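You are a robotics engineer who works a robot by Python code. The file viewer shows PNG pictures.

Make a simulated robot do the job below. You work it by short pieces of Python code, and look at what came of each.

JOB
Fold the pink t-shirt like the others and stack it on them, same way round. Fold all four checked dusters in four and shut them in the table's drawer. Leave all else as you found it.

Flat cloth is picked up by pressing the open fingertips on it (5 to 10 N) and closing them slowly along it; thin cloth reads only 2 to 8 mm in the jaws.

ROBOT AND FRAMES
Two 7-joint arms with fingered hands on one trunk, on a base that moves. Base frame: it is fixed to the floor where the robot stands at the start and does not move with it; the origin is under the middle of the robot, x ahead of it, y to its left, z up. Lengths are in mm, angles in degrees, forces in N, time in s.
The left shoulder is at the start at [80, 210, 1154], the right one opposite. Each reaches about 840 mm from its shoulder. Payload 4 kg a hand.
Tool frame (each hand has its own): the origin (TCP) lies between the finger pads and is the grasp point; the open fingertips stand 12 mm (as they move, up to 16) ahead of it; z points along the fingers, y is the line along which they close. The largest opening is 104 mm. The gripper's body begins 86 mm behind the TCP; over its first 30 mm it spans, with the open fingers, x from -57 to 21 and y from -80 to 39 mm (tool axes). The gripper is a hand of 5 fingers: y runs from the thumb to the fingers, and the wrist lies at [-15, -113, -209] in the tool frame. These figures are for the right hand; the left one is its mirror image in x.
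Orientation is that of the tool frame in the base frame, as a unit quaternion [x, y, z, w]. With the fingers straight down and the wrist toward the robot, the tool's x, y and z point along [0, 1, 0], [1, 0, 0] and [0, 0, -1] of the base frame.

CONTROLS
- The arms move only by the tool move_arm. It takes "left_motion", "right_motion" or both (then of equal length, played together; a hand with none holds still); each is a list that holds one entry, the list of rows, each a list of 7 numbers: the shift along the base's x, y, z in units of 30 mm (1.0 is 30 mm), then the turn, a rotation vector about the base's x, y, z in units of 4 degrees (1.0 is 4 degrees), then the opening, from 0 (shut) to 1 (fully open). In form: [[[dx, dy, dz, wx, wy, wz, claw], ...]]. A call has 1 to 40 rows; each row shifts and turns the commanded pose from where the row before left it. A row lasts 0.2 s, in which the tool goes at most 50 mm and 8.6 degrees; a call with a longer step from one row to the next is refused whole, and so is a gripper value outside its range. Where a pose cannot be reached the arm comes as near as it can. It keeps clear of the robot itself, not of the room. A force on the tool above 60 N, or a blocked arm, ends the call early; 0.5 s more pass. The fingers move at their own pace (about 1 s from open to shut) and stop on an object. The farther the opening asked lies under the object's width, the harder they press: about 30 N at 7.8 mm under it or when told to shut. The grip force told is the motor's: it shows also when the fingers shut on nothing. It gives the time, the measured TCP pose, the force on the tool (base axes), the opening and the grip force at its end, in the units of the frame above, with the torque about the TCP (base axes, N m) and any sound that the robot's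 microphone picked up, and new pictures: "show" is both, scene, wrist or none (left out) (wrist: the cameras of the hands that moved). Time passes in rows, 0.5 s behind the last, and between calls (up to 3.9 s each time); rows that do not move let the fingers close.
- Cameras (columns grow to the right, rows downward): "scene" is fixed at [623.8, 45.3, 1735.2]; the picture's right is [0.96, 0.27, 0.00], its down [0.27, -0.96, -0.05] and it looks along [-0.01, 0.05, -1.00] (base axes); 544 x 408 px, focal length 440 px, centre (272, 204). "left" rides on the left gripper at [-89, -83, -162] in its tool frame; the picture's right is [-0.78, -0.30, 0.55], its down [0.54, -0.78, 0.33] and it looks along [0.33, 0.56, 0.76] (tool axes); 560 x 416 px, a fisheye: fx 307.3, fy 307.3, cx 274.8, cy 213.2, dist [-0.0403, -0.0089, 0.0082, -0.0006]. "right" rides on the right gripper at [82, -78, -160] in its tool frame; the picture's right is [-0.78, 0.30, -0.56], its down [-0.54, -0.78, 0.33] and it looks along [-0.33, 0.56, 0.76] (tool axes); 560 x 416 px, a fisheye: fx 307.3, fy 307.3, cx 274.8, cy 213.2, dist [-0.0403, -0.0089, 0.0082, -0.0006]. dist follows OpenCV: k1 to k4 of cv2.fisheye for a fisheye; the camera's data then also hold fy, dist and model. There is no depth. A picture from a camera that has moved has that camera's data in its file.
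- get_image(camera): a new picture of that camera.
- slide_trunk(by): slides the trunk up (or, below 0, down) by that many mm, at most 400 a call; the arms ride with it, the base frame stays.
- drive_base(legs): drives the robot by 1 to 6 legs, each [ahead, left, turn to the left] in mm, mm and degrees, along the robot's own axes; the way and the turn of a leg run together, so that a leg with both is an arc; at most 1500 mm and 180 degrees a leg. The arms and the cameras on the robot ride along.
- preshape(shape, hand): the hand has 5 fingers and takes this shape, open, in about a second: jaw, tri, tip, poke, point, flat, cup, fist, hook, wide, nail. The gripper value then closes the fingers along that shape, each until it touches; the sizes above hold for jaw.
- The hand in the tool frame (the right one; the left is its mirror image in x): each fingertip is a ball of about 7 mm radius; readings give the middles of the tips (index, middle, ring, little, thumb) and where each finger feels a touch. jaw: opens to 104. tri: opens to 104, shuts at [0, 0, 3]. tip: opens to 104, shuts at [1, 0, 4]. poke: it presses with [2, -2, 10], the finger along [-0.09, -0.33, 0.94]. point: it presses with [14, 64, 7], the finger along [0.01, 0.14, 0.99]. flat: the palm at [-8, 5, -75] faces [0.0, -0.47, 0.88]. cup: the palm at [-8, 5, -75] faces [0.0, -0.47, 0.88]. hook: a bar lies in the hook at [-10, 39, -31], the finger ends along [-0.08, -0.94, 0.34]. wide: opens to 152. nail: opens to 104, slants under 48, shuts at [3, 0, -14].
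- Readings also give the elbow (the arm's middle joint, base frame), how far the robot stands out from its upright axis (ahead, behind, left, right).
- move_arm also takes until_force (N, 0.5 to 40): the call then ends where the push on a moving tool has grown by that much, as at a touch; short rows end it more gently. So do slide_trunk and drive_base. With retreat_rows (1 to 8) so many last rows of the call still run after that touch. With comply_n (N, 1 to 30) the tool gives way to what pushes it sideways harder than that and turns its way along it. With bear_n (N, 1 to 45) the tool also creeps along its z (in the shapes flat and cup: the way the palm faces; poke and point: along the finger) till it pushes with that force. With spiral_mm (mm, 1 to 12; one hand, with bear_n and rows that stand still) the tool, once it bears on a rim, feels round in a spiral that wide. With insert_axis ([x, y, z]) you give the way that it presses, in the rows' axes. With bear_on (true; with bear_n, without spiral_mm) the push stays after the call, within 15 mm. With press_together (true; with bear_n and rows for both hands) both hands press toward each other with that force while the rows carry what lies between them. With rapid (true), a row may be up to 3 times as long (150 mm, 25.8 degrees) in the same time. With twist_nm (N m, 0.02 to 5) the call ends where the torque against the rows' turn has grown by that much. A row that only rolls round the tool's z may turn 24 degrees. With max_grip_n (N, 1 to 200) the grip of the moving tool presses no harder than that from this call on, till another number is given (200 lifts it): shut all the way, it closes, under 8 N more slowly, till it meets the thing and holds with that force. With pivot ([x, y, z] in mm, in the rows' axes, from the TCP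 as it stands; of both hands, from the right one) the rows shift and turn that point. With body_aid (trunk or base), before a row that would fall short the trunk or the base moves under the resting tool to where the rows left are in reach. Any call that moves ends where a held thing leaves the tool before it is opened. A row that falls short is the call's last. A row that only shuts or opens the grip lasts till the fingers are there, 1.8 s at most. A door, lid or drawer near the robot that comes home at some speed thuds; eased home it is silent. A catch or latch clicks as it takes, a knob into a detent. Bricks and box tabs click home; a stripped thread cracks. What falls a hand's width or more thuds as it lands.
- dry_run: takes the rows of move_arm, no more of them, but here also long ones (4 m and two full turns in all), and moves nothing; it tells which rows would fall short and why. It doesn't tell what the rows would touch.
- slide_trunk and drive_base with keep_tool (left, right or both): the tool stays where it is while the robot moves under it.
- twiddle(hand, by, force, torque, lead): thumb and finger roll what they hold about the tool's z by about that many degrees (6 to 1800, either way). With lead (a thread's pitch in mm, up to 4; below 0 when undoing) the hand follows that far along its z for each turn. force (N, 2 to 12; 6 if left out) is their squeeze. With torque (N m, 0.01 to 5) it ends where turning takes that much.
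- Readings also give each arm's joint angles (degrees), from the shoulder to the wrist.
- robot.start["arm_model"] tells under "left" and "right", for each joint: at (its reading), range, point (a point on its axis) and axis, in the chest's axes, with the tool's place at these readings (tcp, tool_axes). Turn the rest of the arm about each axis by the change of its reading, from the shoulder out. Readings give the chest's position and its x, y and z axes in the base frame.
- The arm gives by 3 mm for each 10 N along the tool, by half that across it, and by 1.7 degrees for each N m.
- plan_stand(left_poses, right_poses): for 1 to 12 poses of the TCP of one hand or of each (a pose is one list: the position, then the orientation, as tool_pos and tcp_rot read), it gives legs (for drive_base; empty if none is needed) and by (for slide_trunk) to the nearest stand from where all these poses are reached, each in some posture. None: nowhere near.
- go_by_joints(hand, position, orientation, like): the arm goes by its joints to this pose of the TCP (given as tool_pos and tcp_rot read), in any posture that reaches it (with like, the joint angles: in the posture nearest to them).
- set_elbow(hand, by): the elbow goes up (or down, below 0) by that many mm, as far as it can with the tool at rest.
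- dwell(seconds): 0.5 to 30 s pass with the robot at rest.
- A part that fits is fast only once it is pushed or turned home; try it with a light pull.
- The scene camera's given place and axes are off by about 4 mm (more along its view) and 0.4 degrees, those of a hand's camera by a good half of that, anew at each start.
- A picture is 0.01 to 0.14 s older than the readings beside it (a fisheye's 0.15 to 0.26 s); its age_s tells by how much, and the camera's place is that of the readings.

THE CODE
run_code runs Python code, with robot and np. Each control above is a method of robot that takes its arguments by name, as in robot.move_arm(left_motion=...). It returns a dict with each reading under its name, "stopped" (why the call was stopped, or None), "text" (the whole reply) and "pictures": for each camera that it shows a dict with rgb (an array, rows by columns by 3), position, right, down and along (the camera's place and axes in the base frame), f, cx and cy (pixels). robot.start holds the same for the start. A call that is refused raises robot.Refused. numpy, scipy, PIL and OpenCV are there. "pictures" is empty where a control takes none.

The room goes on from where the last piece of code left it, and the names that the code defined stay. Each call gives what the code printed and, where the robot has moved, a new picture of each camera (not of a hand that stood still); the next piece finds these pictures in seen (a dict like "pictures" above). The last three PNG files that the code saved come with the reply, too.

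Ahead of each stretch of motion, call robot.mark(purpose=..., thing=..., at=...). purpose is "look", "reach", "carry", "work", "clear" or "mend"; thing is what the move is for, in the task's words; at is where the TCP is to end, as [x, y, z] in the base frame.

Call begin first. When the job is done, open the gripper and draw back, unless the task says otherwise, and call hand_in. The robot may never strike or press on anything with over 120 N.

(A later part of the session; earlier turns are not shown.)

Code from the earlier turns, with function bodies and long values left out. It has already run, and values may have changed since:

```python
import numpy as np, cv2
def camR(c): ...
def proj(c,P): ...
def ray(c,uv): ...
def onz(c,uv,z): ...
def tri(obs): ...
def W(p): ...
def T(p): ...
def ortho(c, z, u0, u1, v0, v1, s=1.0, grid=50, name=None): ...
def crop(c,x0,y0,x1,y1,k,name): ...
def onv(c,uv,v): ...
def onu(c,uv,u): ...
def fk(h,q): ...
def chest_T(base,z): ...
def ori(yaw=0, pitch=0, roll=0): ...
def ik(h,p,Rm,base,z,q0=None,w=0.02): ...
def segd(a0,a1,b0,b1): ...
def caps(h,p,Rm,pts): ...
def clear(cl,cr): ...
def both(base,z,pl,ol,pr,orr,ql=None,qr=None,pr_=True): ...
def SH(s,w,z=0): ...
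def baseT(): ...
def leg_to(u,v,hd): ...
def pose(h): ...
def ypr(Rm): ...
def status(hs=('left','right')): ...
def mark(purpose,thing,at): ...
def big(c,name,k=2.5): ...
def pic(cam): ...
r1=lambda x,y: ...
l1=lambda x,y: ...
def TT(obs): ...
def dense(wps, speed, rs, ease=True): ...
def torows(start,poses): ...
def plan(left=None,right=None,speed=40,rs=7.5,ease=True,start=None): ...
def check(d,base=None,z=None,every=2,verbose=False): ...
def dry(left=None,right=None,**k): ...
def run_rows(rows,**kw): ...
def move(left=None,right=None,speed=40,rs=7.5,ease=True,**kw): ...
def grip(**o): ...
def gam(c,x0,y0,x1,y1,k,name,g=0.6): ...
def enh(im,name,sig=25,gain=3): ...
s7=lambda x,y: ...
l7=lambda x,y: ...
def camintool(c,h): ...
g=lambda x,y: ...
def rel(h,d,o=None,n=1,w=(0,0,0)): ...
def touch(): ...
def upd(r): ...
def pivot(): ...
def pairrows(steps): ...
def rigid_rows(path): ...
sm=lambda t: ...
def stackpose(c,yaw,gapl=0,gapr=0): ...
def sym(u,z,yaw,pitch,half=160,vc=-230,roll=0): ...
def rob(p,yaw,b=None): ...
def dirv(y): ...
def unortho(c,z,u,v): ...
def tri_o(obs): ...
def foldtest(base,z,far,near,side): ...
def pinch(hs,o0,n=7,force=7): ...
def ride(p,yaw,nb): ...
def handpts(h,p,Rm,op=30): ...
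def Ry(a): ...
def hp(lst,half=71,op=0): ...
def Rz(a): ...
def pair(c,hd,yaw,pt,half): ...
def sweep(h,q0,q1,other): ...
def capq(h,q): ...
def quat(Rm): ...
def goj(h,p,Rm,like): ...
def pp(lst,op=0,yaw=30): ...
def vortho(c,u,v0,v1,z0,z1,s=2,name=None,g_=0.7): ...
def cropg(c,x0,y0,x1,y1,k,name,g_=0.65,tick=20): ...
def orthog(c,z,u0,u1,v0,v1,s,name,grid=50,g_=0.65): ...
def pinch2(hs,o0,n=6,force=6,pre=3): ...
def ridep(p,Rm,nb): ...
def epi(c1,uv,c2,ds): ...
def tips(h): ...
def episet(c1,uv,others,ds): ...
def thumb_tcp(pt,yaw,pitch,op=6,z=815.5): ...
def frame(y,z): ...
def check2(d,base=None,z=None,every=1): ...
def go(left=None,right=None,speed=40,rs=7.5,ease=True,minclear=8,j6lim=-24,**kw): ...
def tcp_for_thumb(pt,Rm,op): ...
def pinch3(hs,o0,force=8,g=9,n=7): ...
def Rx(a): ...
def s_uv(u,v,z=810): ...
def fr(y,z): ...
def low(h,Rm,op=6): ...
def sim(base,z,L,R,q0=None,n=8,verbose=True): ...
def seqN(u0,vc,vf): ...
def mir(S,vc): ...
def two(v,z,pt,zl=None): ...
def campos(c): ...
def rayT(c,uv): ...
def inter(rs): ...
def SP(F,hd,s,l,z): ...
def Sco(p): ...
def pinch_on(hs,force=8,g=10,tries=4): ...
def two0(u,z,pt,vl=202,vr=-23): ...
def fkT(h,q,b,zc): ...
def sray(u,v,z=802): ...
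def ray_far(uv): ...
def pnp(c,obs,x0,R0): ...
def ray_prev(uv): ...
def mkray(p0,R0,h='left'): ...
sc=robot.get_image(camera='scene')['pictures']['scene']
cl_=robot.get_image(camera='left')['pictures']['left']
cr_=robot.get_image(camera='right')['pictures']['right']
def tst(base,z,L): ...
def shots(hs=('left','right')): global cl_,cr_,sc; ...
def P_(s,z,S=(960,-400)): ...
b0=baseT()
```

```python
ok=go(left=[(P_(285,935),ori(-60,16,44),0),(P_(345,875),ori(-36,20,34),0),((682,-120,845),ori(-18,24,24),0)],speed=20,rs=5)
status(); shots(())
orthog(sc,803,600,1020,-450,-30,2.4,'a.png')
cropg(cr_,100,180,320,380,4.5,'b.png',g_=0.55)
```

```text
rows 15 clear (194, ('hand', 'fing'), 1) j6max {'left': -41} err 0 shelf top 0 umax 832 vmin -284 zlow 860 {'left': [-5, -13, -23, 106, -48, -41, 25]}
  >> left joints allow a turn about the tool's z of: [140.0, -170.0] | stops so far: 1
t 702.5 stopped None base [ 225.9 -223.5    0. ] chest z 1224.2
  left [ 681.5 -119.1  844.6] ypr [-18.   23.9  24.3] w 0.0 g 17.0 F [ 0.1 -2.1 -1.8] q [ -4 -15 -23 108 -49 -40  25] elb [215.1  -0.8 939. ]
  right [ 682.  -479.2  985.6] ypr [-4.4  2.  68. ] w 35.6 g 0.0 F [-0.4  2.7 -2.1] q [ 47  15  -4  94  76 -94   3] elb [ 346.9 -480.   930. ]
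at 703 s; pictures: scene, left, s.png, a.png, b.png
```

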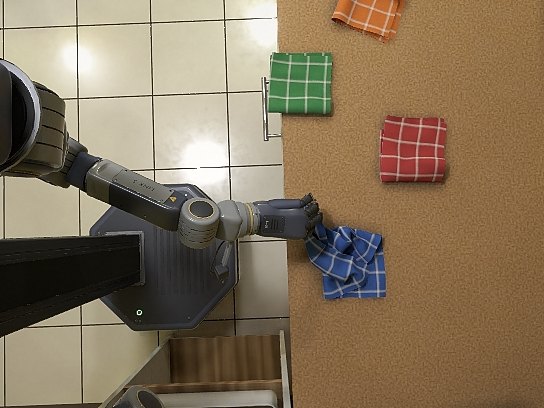

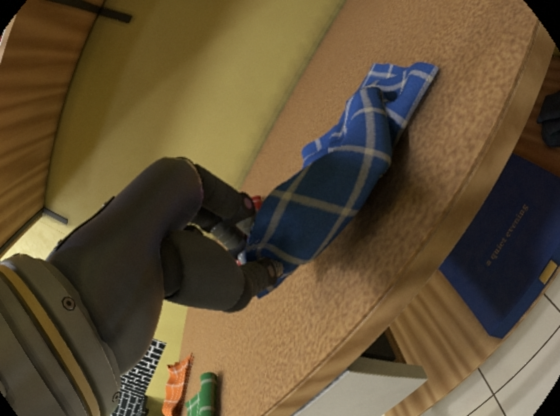

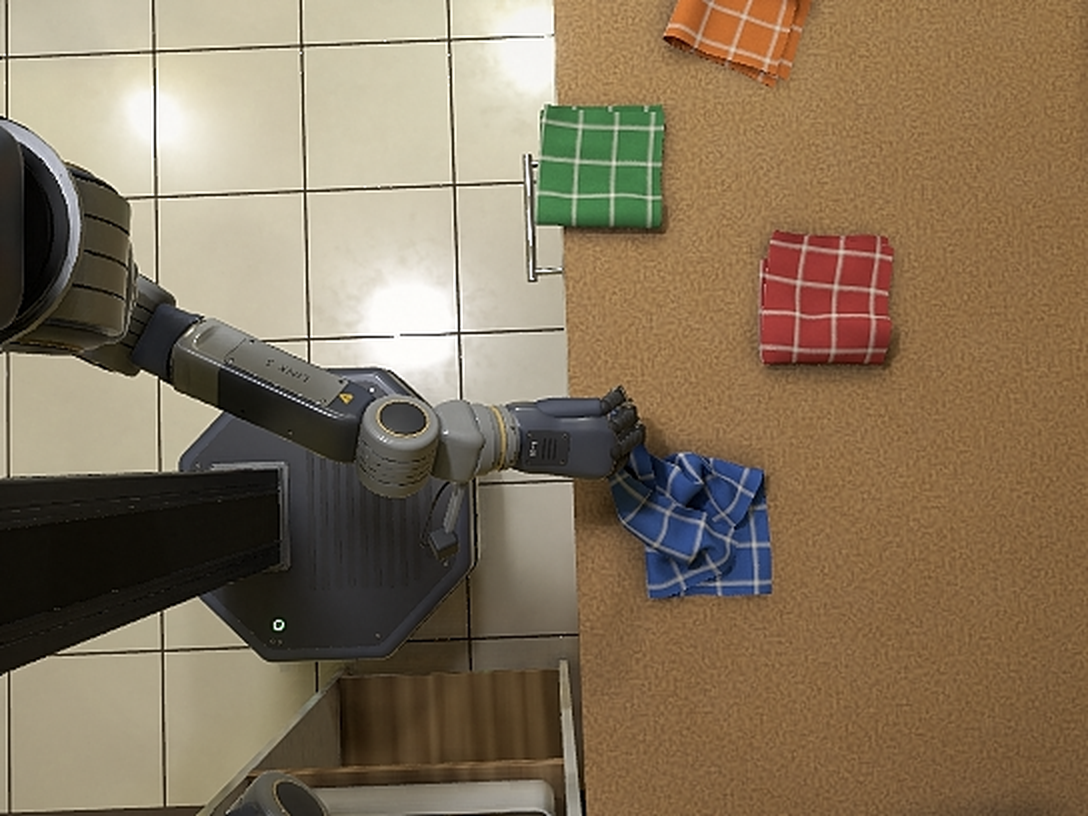

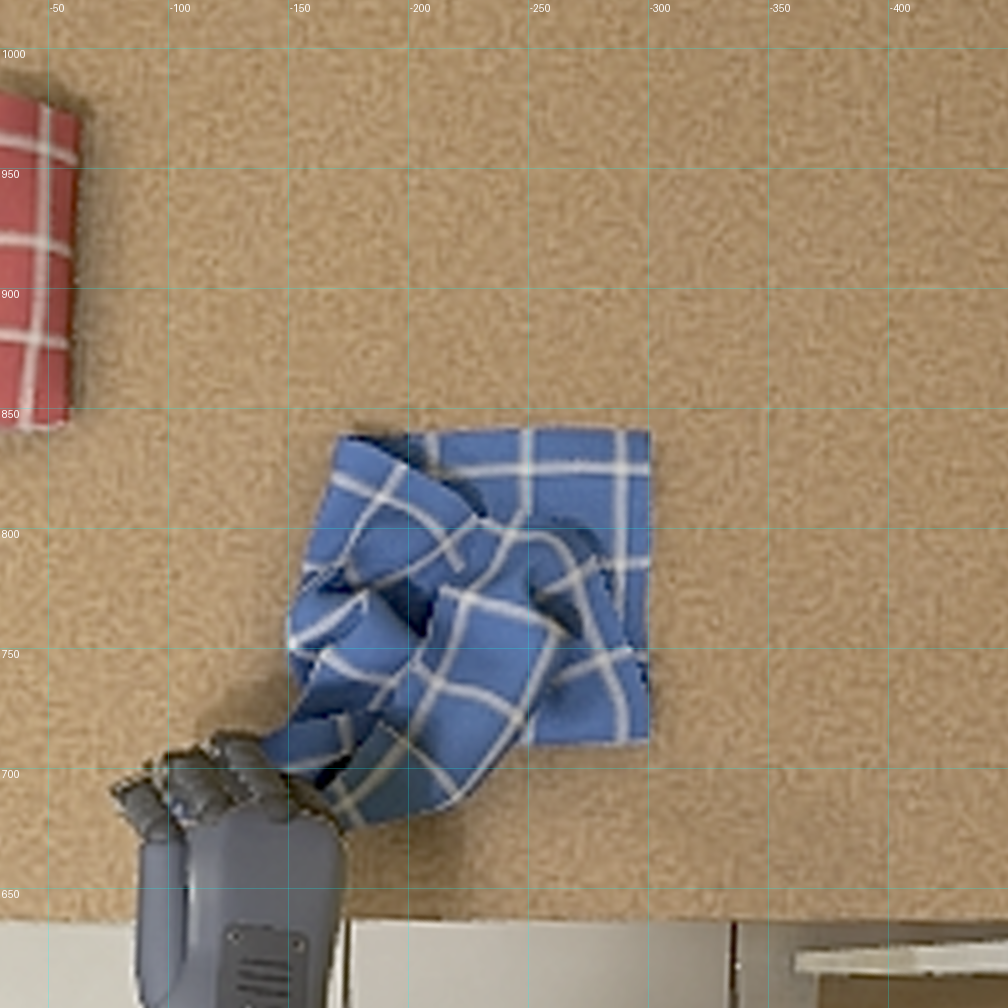

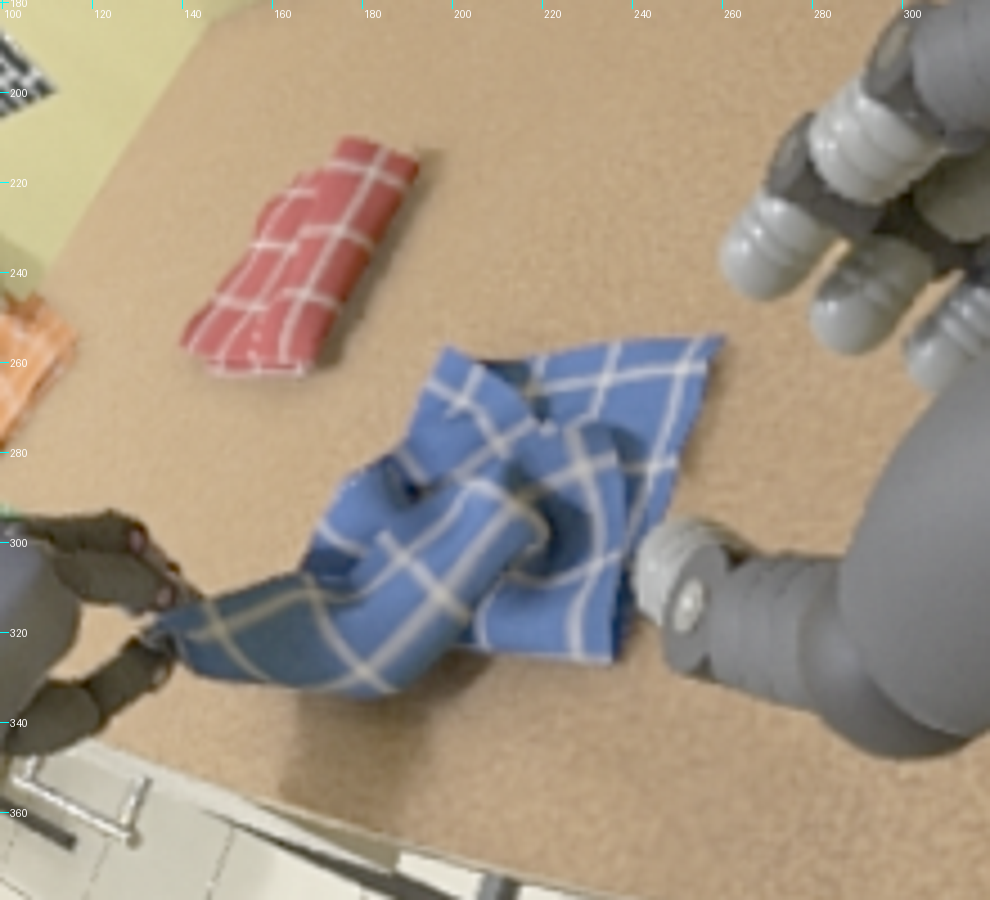

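```python
mark('work','blue duster',(672,12,850))
ok=go(left=[((674,-55,858),ori(-8,24,24),0),((672,12,850),ori(0,24,22),0)],speed=20,rs=5)
status(); shots(())
orthog(sc,805,620,920,-350,50,2.8,'a.png')
cropg(cr_,80,210,280,360,5.5,'b.png',g_=0.55)
```

```text
rows 8 clear (240, ('cam', 'up'), 0) j6max {'left': -39} err 0 shelf top 0 umax 709 vmin -236 zlow 863 {'left': [3, -18, -11, 112, -43, -39, 23]}
  >> left joints allow a turn about the tool's z of: [120.0, -100.0] | stops so far: 1
t 704.5 stopped None base [ 225.9 -223.5    0. ] chest z 1224.2
  left [672.6  11.7 850.4] ypr [ 0.2 24.1 21.5] w 0.0 g 16.5 F [ 0.1 -1.6 -2. ] q [  3 -20 -10 113 -43 -38  23] elb [189.6 -17.8 948. ]
  right [ 682.  -479.1  985.7] ypr [-4.4  2.  68. ] w 35.6 g 0.0 F [-0.9  2.4 -1.5] q [ 47  15  -4  94  76 -94   3] elb [ 346.9 -480.   930. ]
at 705 s; pictures: scene, left, s.png, a.png, b.png
```

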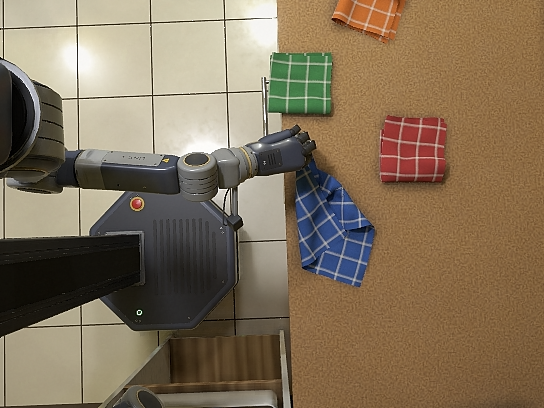

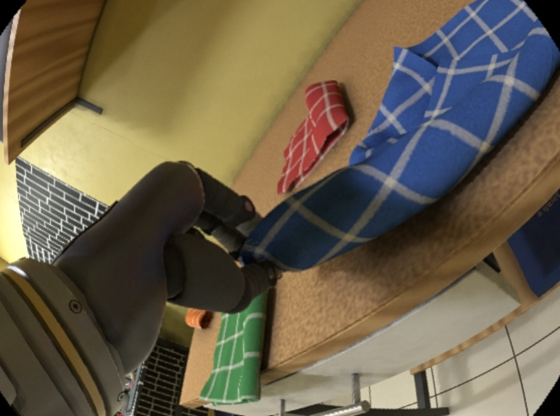

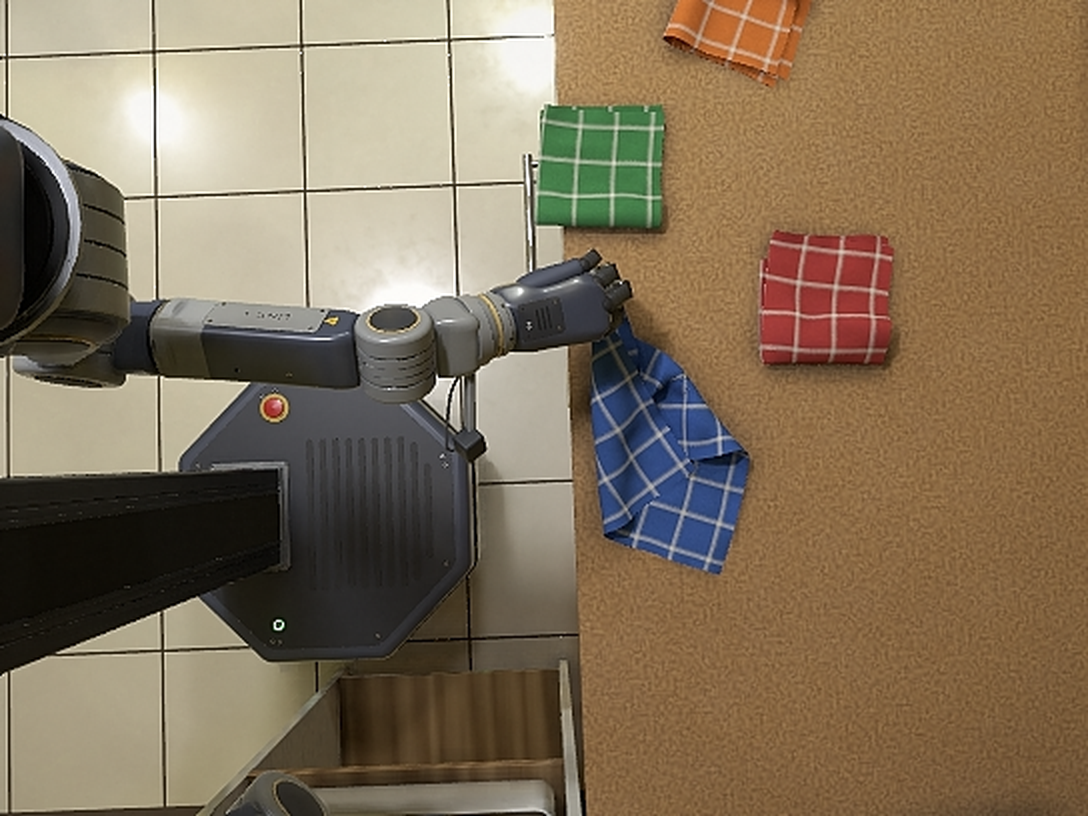

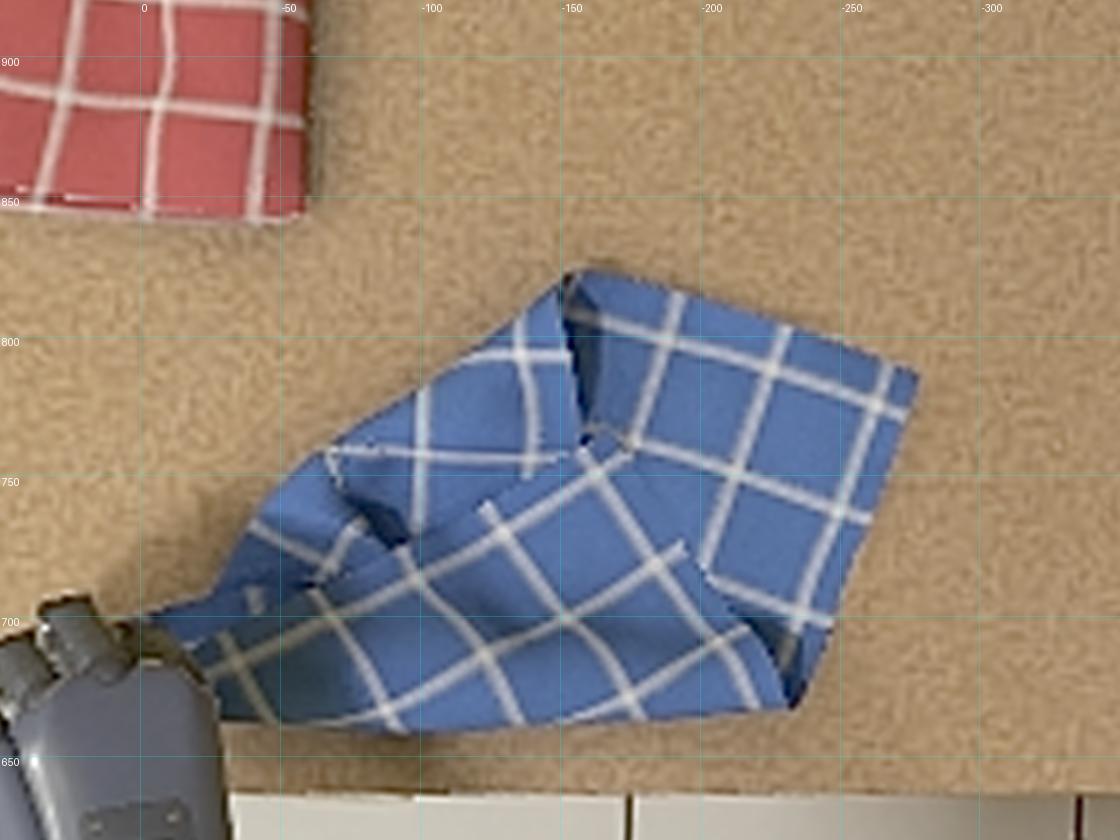

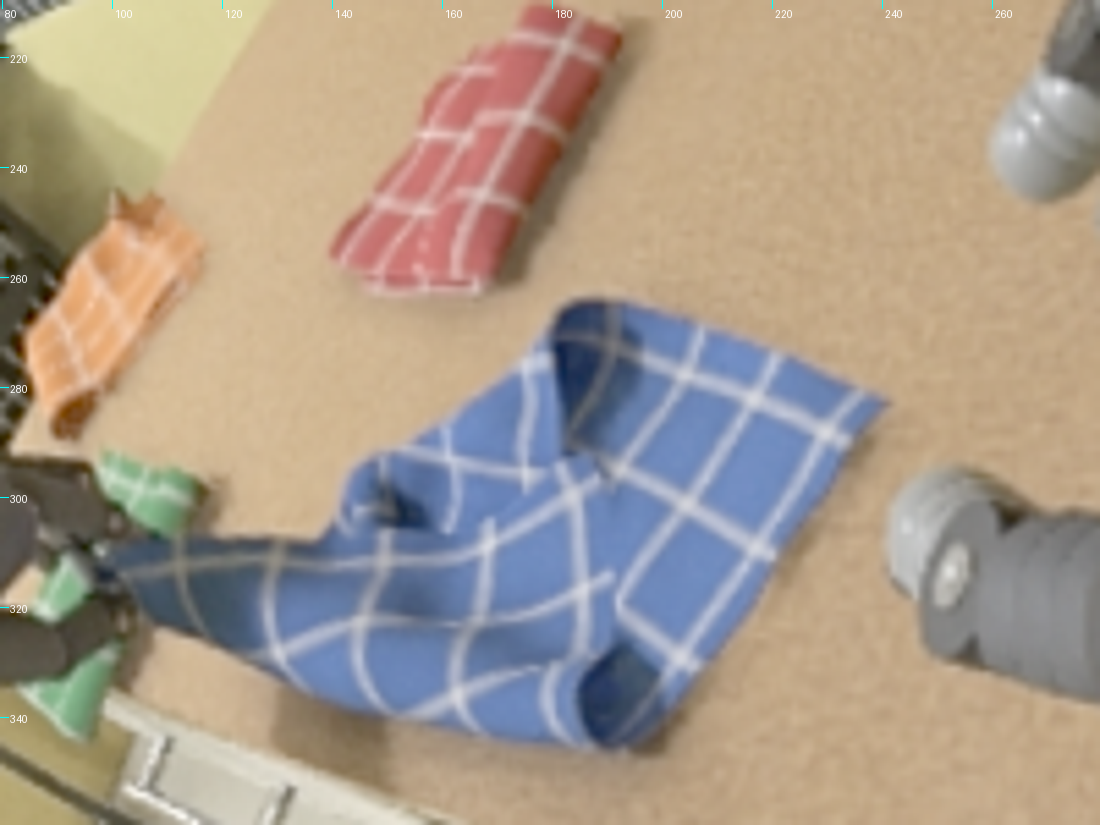

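```python
orthog(sc,808,690,810,-230,-110,8,'a.png',grid=20)
cropg(cr_,160,275,210,330,18,'b.png',g_=0.6,tick=5)
print(inter([rayT(cr_,(183.5,292.5)),sray(760,-158,805)]))
print(inter([rayT(cr_,(191,314)),sray(726,-193,805)]))
print(inter([rayT(cr_,(168.5,303.5)),sray(740,-123,805)]))
print(inter([rayT(cr_,(182,330)),sray(690,-208,805)]))
print(inter([rayT(cr_,(163.5,322)),sray(700,-152,805)]))
```

```text
(array([ 761.1, -155.6,  812.1]), [2.3, 2.3])
(array([ 726. , -190. ,  804.8]), [0.0, 0.0])
(array([ 740. , -120.2,  808.5]), [0.5, 0.5])
(array([ 688.9, -204.1,  820.8]), [0.3, 0.3])
(array([ 697.8, -148.9,  821.7]), [0.5, 0.5])
at 705 s; pictures: a.png, b.png
```

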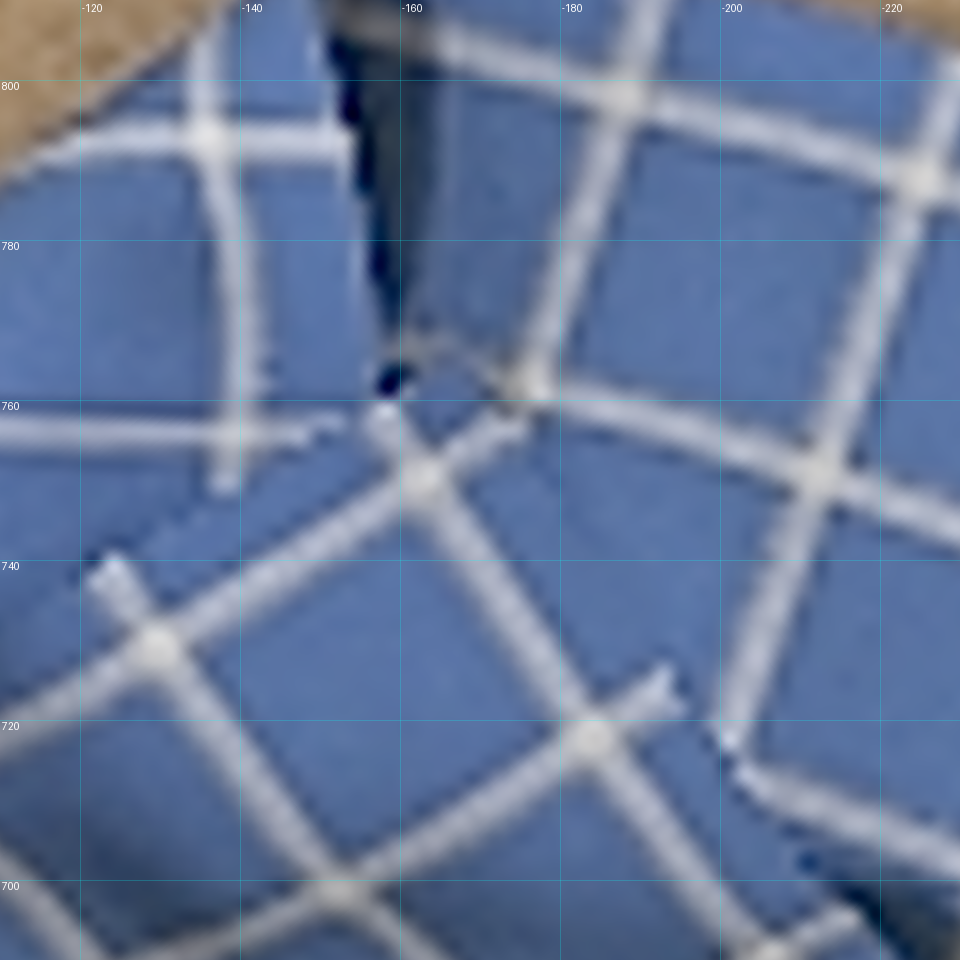

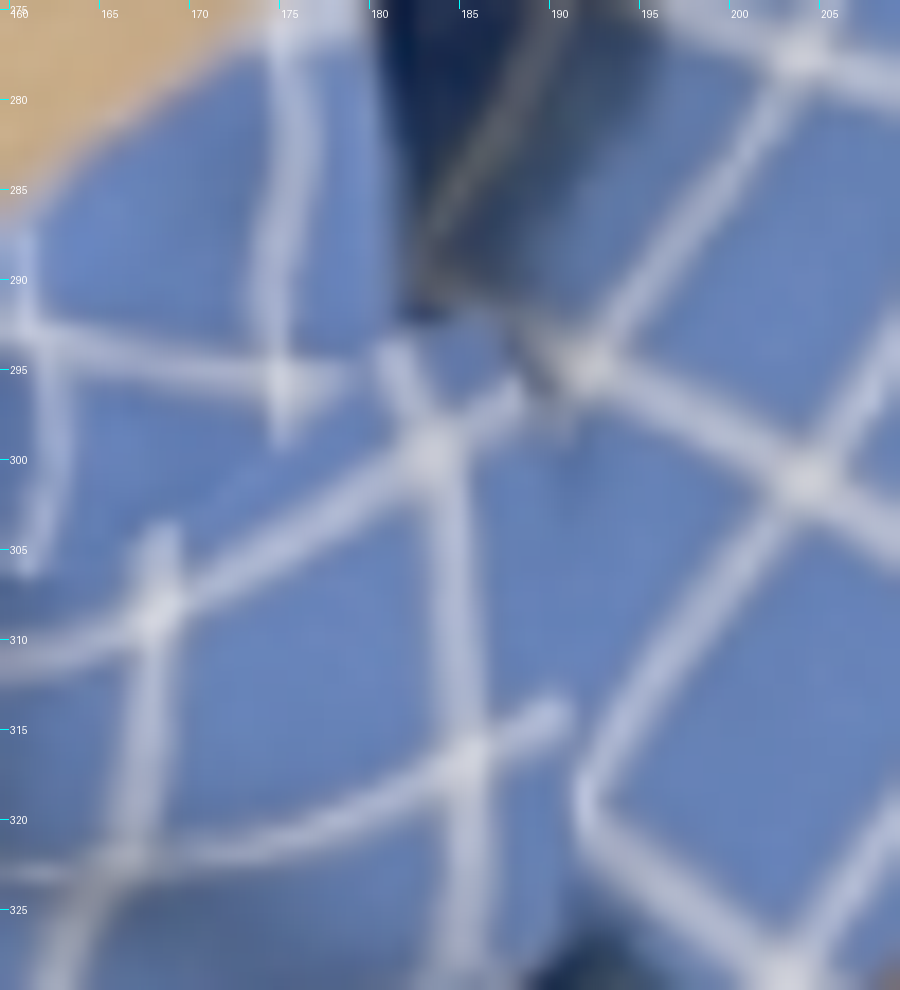

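```python
mark('reach','blue duster',(716,-157,824))
Rp_=ori(33,1.5,0)
ok=go(left=[((672,12,852),ori(-20,22,22),0),((672,12,854),ori(-36,20,22),0),((672,12,854),ori(-38,20,22),0)],
      right=[((705,-270,935),ori(20,2,28),42),((716,-163,865),ori(32,1.5,3),46),((716,-157,826),Rp_,46)],speed=30,rs=6)
status(); shots(('right',))
cropg(cr_,180,150,380,350,5,'b.png',g_=0.55)
print(tips('right'))
```

```text
rows 15 clear (98, ('hand', 'cam'), 14) j6max {'left': -32, 'right': -64} err 0 shelf top 0 umax 779 vmin -706 zlow 841 {'left': [-35, -20, 45, 111, 46, -43, -60], 'right': [0, 27, -45, 83, 10, -64, 14]}
  >> left joints allow a turn about the tool's z of: [80.0, -50.0] | right joints allow a turn about the tool's z of: [130.0, -120.0] | stops so far: 1
t 708.7 stopped None base [ 225.9 -223.5    0. ] chest z 1223.7
  left [671.9  11.8 853.9] ypr [-38.   20.   22.1] w 0.0 g 17.2 F [ 0.6 -2.1 -0.9] q [-40 -25  47 113  46 -40 -56] elb [195.4  62.3 957. ]
  right [ 715.9 -157.5  825.5] ypr [33.   1.4  0. ] w 44.7 g 0.0 F [-1.   0.7 -0.8] q [  0  26 -45  84  10 -65  15] elb [ 429.1 -449.7  949. ]
[array([ 737.9, -135.2,  822.5]), array([ 747. , -149.4,  822.9]), array([ 756.6, -164.1,  826. ]), array([ 766.3, -175.8,  837.7]), array([ 689.7, -173.9,  821.9])]
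at 709 s; pictures: scene, right, left, s.png, r.png, b.png
```

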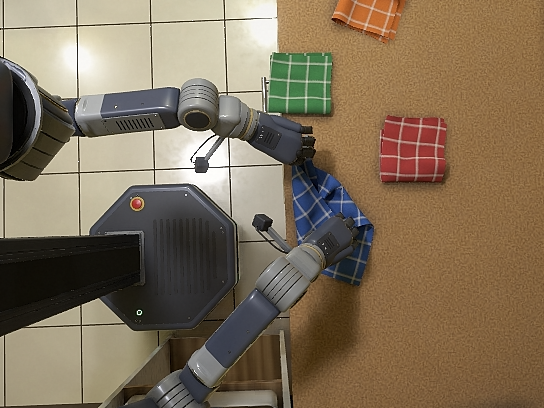

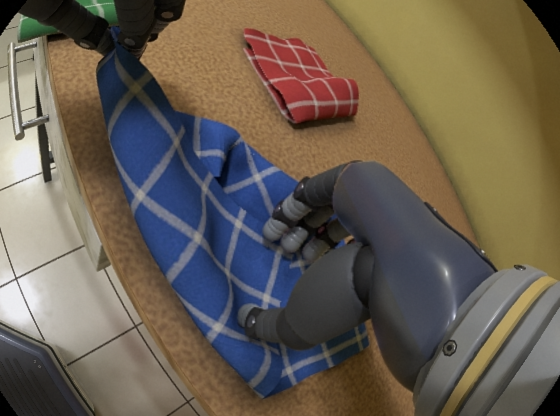

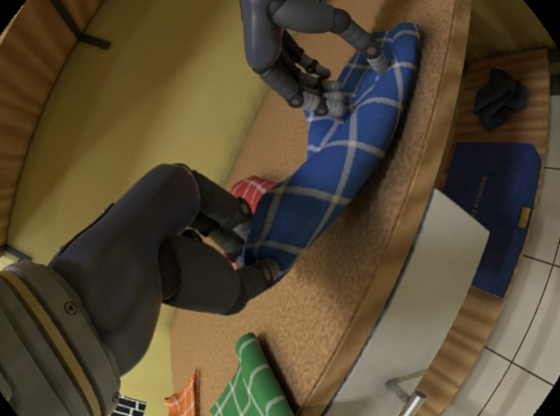

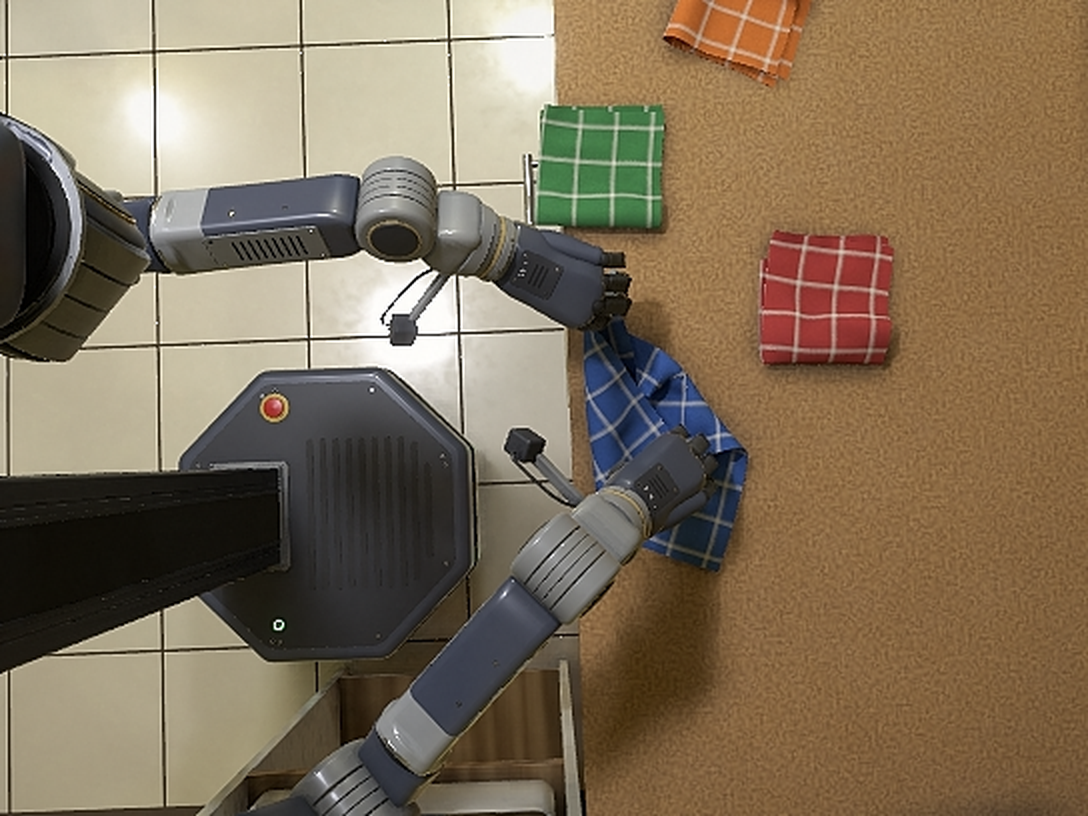

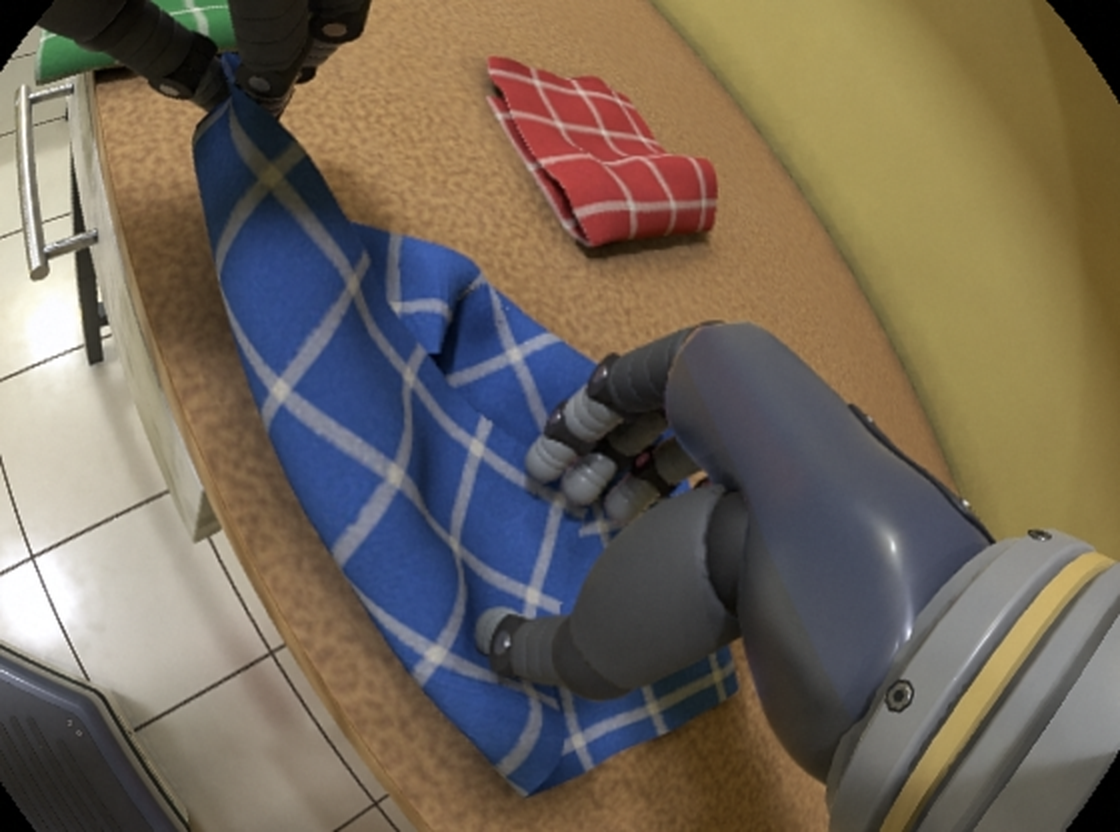

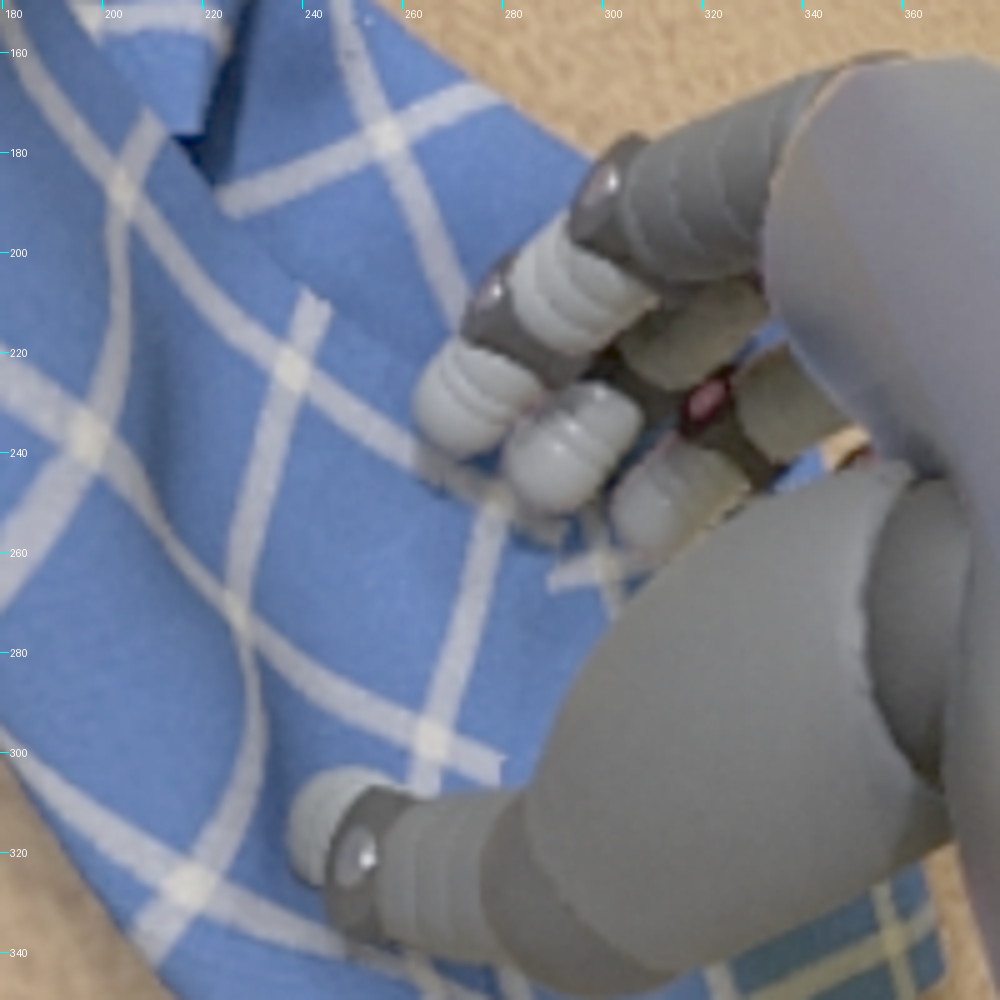

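```python
def onzT(c,uv,z):
    o,d=rayT(c,uv); return np.round(o+d*(z-o[2])/d[2],1)
for uv in [(278,248),(238,223),(266,298),(243,209),(293,257),(280,303)]:
    print(uv,onzT(cr_,uv,806),onzT(cr_,uv,811))
```

```text
(278, 248) [ 746.4 -148.4  806. ] [ 742.3 -147.9  811. ]
(238, 223) [ 726.2 -118.3  806. ] [ 722.7 -118.7  811. ]
(266, 298) [ 714.9 -173.2  806. ] [ 711.7 -172.   811. ]
(243, 209) [ 736.1 -110.8  806. ] [ 732.4 -111.4  811. ]
(293, 257) [ 754.7 -160.5  806. ] [ 750.4 -159.7  811. ]
(280, 303) [ 722.7 -182.3  806. ] [ 719.4 -180.9  811. ]
at 709 s; pictures: none, as the robot has not moved
```

```python
mark('reach','blue duster',(709,-146,815))
ok=go(right=[((709,-146,823),Rp_,46),((709,-146,819),Rp_,46)],speed=12)
if ok:
    pinch3(['right'],{'right':46},force=8,g=9)
    shots(()); cropg(cr_,180,150,380,350,5,'b.png',g_=0.55); cropg(cl_,270,30,450,200,5,'a.png',g_=0.55)
```

```text
rows 2 clear (87, ('hand', 'cam'), 1) j6max {'right': -64} err 0 shelf top 0 umax 770 vmin -506 zlow 834 {'right': [-2, 27, -45, 82, 9, -64, 16]}
  >> right joints allow a turn about the tool's z of: [130.0, -120.0] | stops so far: 1
  >> right joints allow a turn about the tool's z of: [130.0, -120.0] | stops so far: 1
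t 710.7 stopped None base [ 225.9 -223.5    0. ] chest z 1223.8
  right [ 710.  -145.2  813. ] ypr [33.   1.7 -0. ] w 47.2 g 0.0 F [-2.4 -2.   7.6] q [ -2  26 -46  82   8 -63  17] elb [ 427.1 -445.9  948. ]
{'right': [[6.7, 30.5, 3.8], [-11.2, 29.8, 3.2], [-27.7, 30.5, 0.3], [-42.8, 32.6, -11.4], [-1.0, -32.1, 2.2]]}
  >> right joints allow a turn about the tool's z of: [130.0, -120.0] | stops so far: 1
t 713.8 stopped None base [ 225.9 -223.5    0. ] chest z 1223.7
  right [ 712.6 -144.   812.7] ypr [32.9  2.7 -0. ] w 13.2 g 8.5 F [2.5 2.1 9.2] q [ -2  25 -46  82   7 -62  17] elb [ 424.9 -446.3  947. ]
{'right': [[6.4, 11.8, 3.2], [-11.1, 11.9, 3.0], [-27.5, 9.0, -0.3], [-42.3, 10.7, -12.2], [1.4, -3.6, 0.4]]}
at 714 s; pictures: scene, right, s.png, b.png, a.png
```

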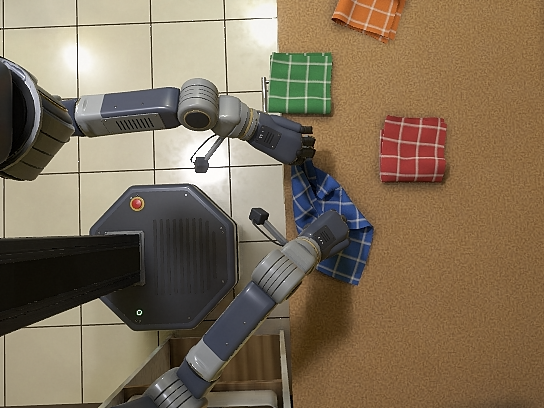

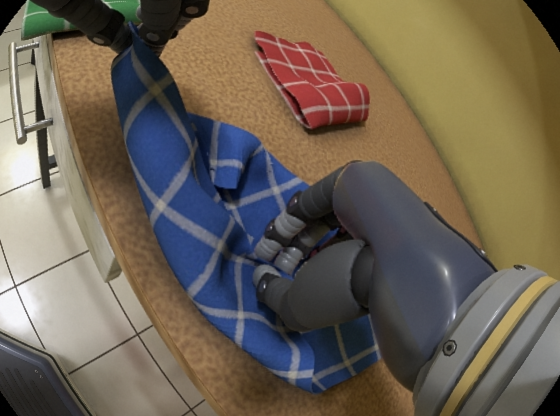

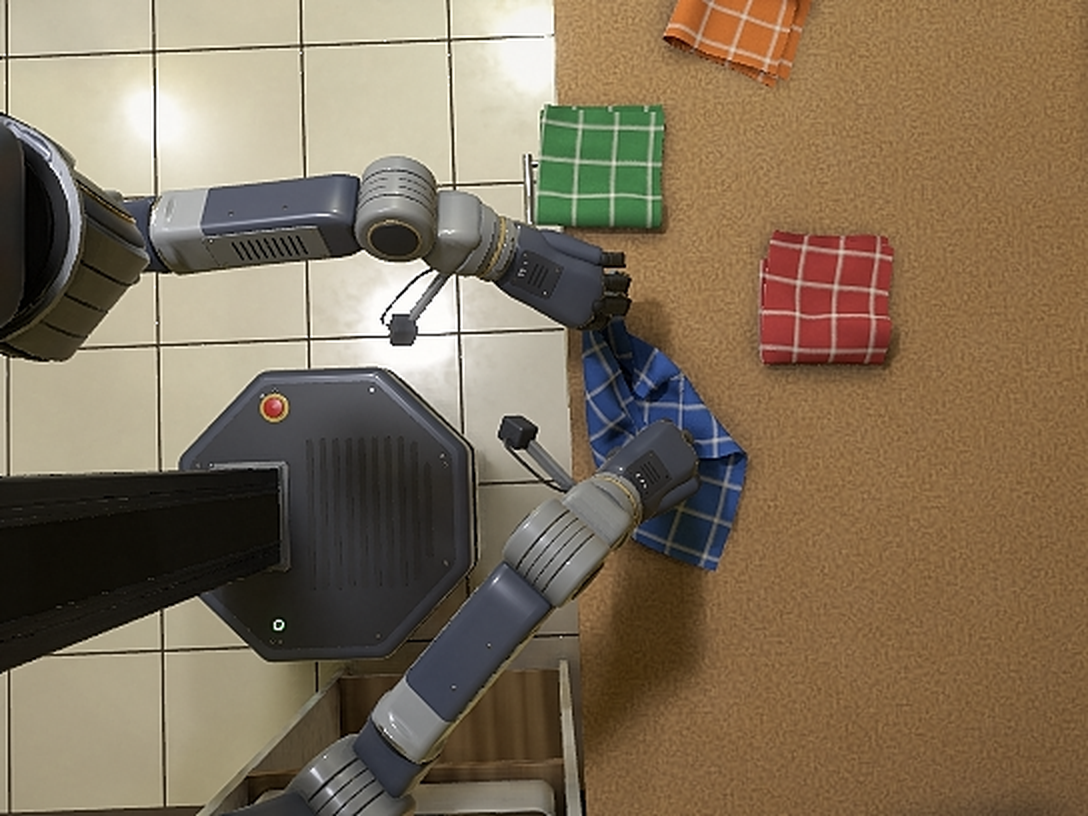

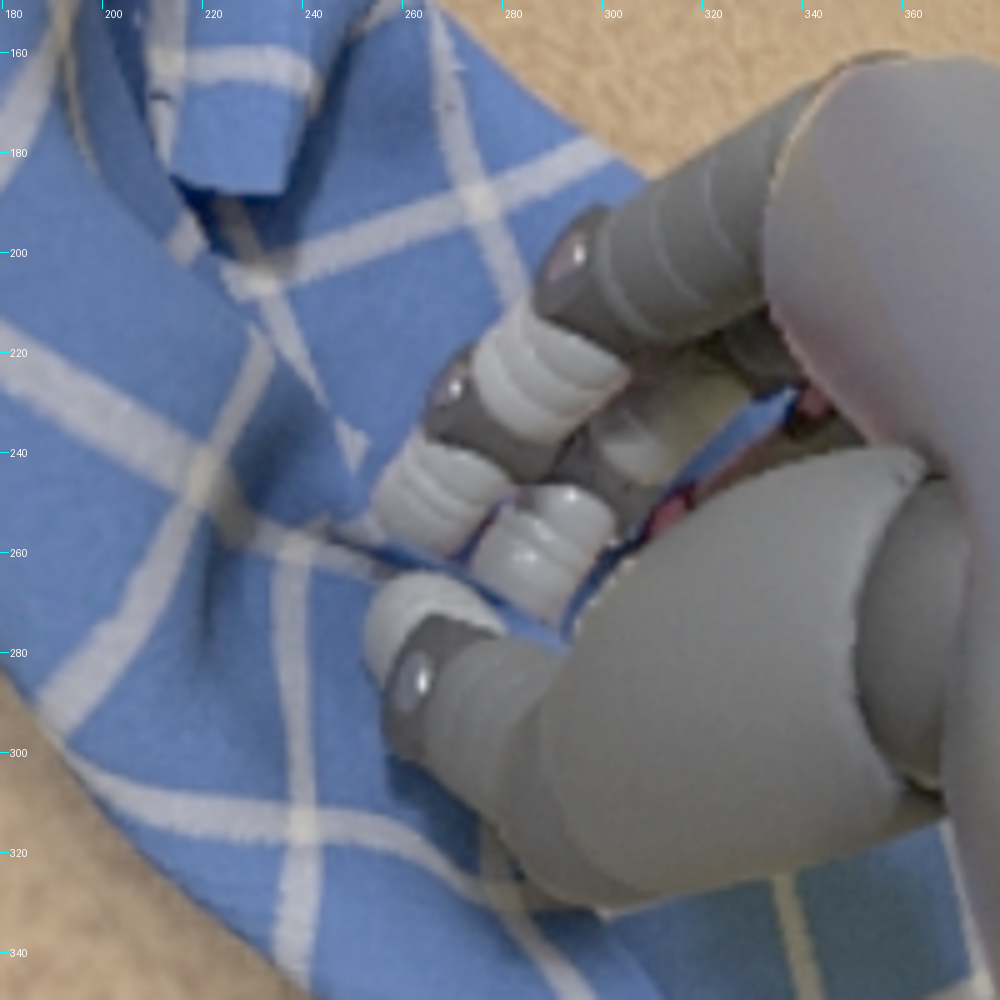

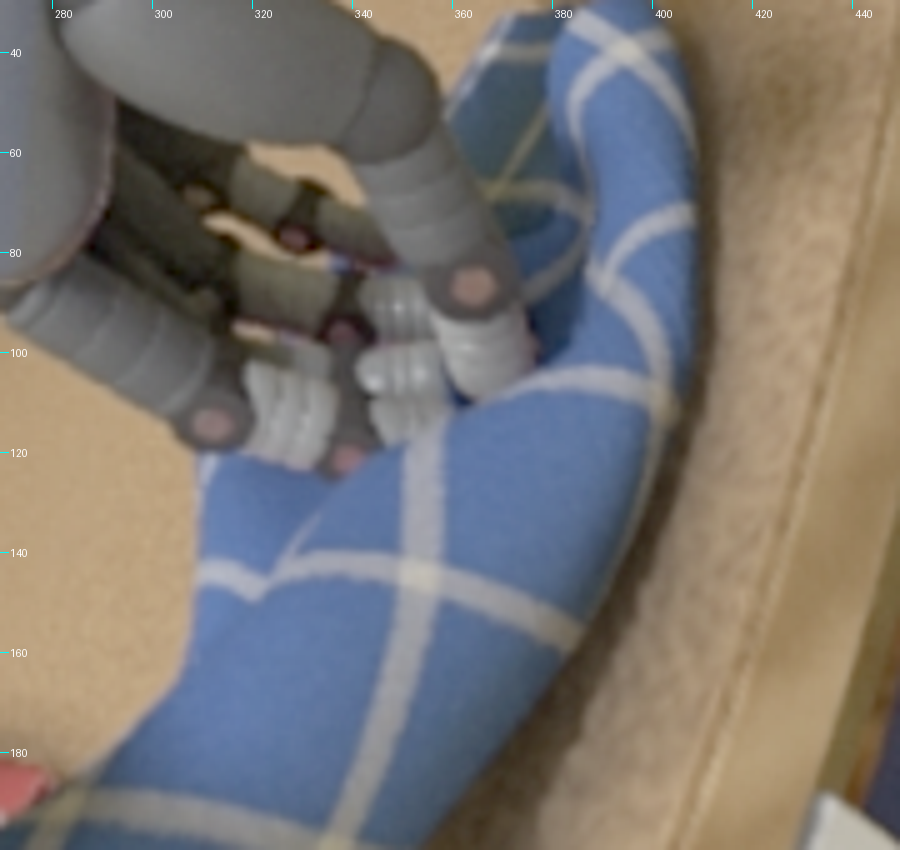

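```python
grip(right=[0,0],max_grip_n=16)
mark('carry','blue duster',(712,-160,870))
ok=go(right=[((712,-148,835),Rp_,0),((712,-160,872),ori(28,1.5,3),0)],speed=10)
status(); shots(('right',)); cropg(cl_,240,10,450,220,4.5,'a.png',g_=0.55)
```

```text
>> right joints allow a turn about the tool's z of: [130.0, -120.0] | stops so far: 1
rows 8 clear (86, ('hand', 'cam'), 0) j6max {'right': -62} err 0 shelf top 0 umax 773 vmin -507 zlow 833 {'right': [-1, 29, -42, 89, 11, -73, 20]}
  >> right joints allow a turn about the tool's z of: [150.0, -140.0] | stops so far: 1
t 716.8 stopped None base [ 225.9 -223.5    0. ] chest z 1223.7
  left [672.1  11.7 853.9] ypr [-38.   20.   22.1] w 0.0 g 17.6 F [-1.1 -2.8 -1.7] q [-40 -24  47 113  46 -40 -56] elb [195.4  62.3 957. ]
  right [ 709.5 -161.7  864.7] ypr [28.1  0.4  2.7] w 4.6 g 16.3 F [-0.8  1.4 -1.1] q [ -2  28 -42  90  10 -74  20] elb [ 436.6 -445.8  952. ]
at 717 s; pictures: scene, right, s.png, r.png, a.png
```

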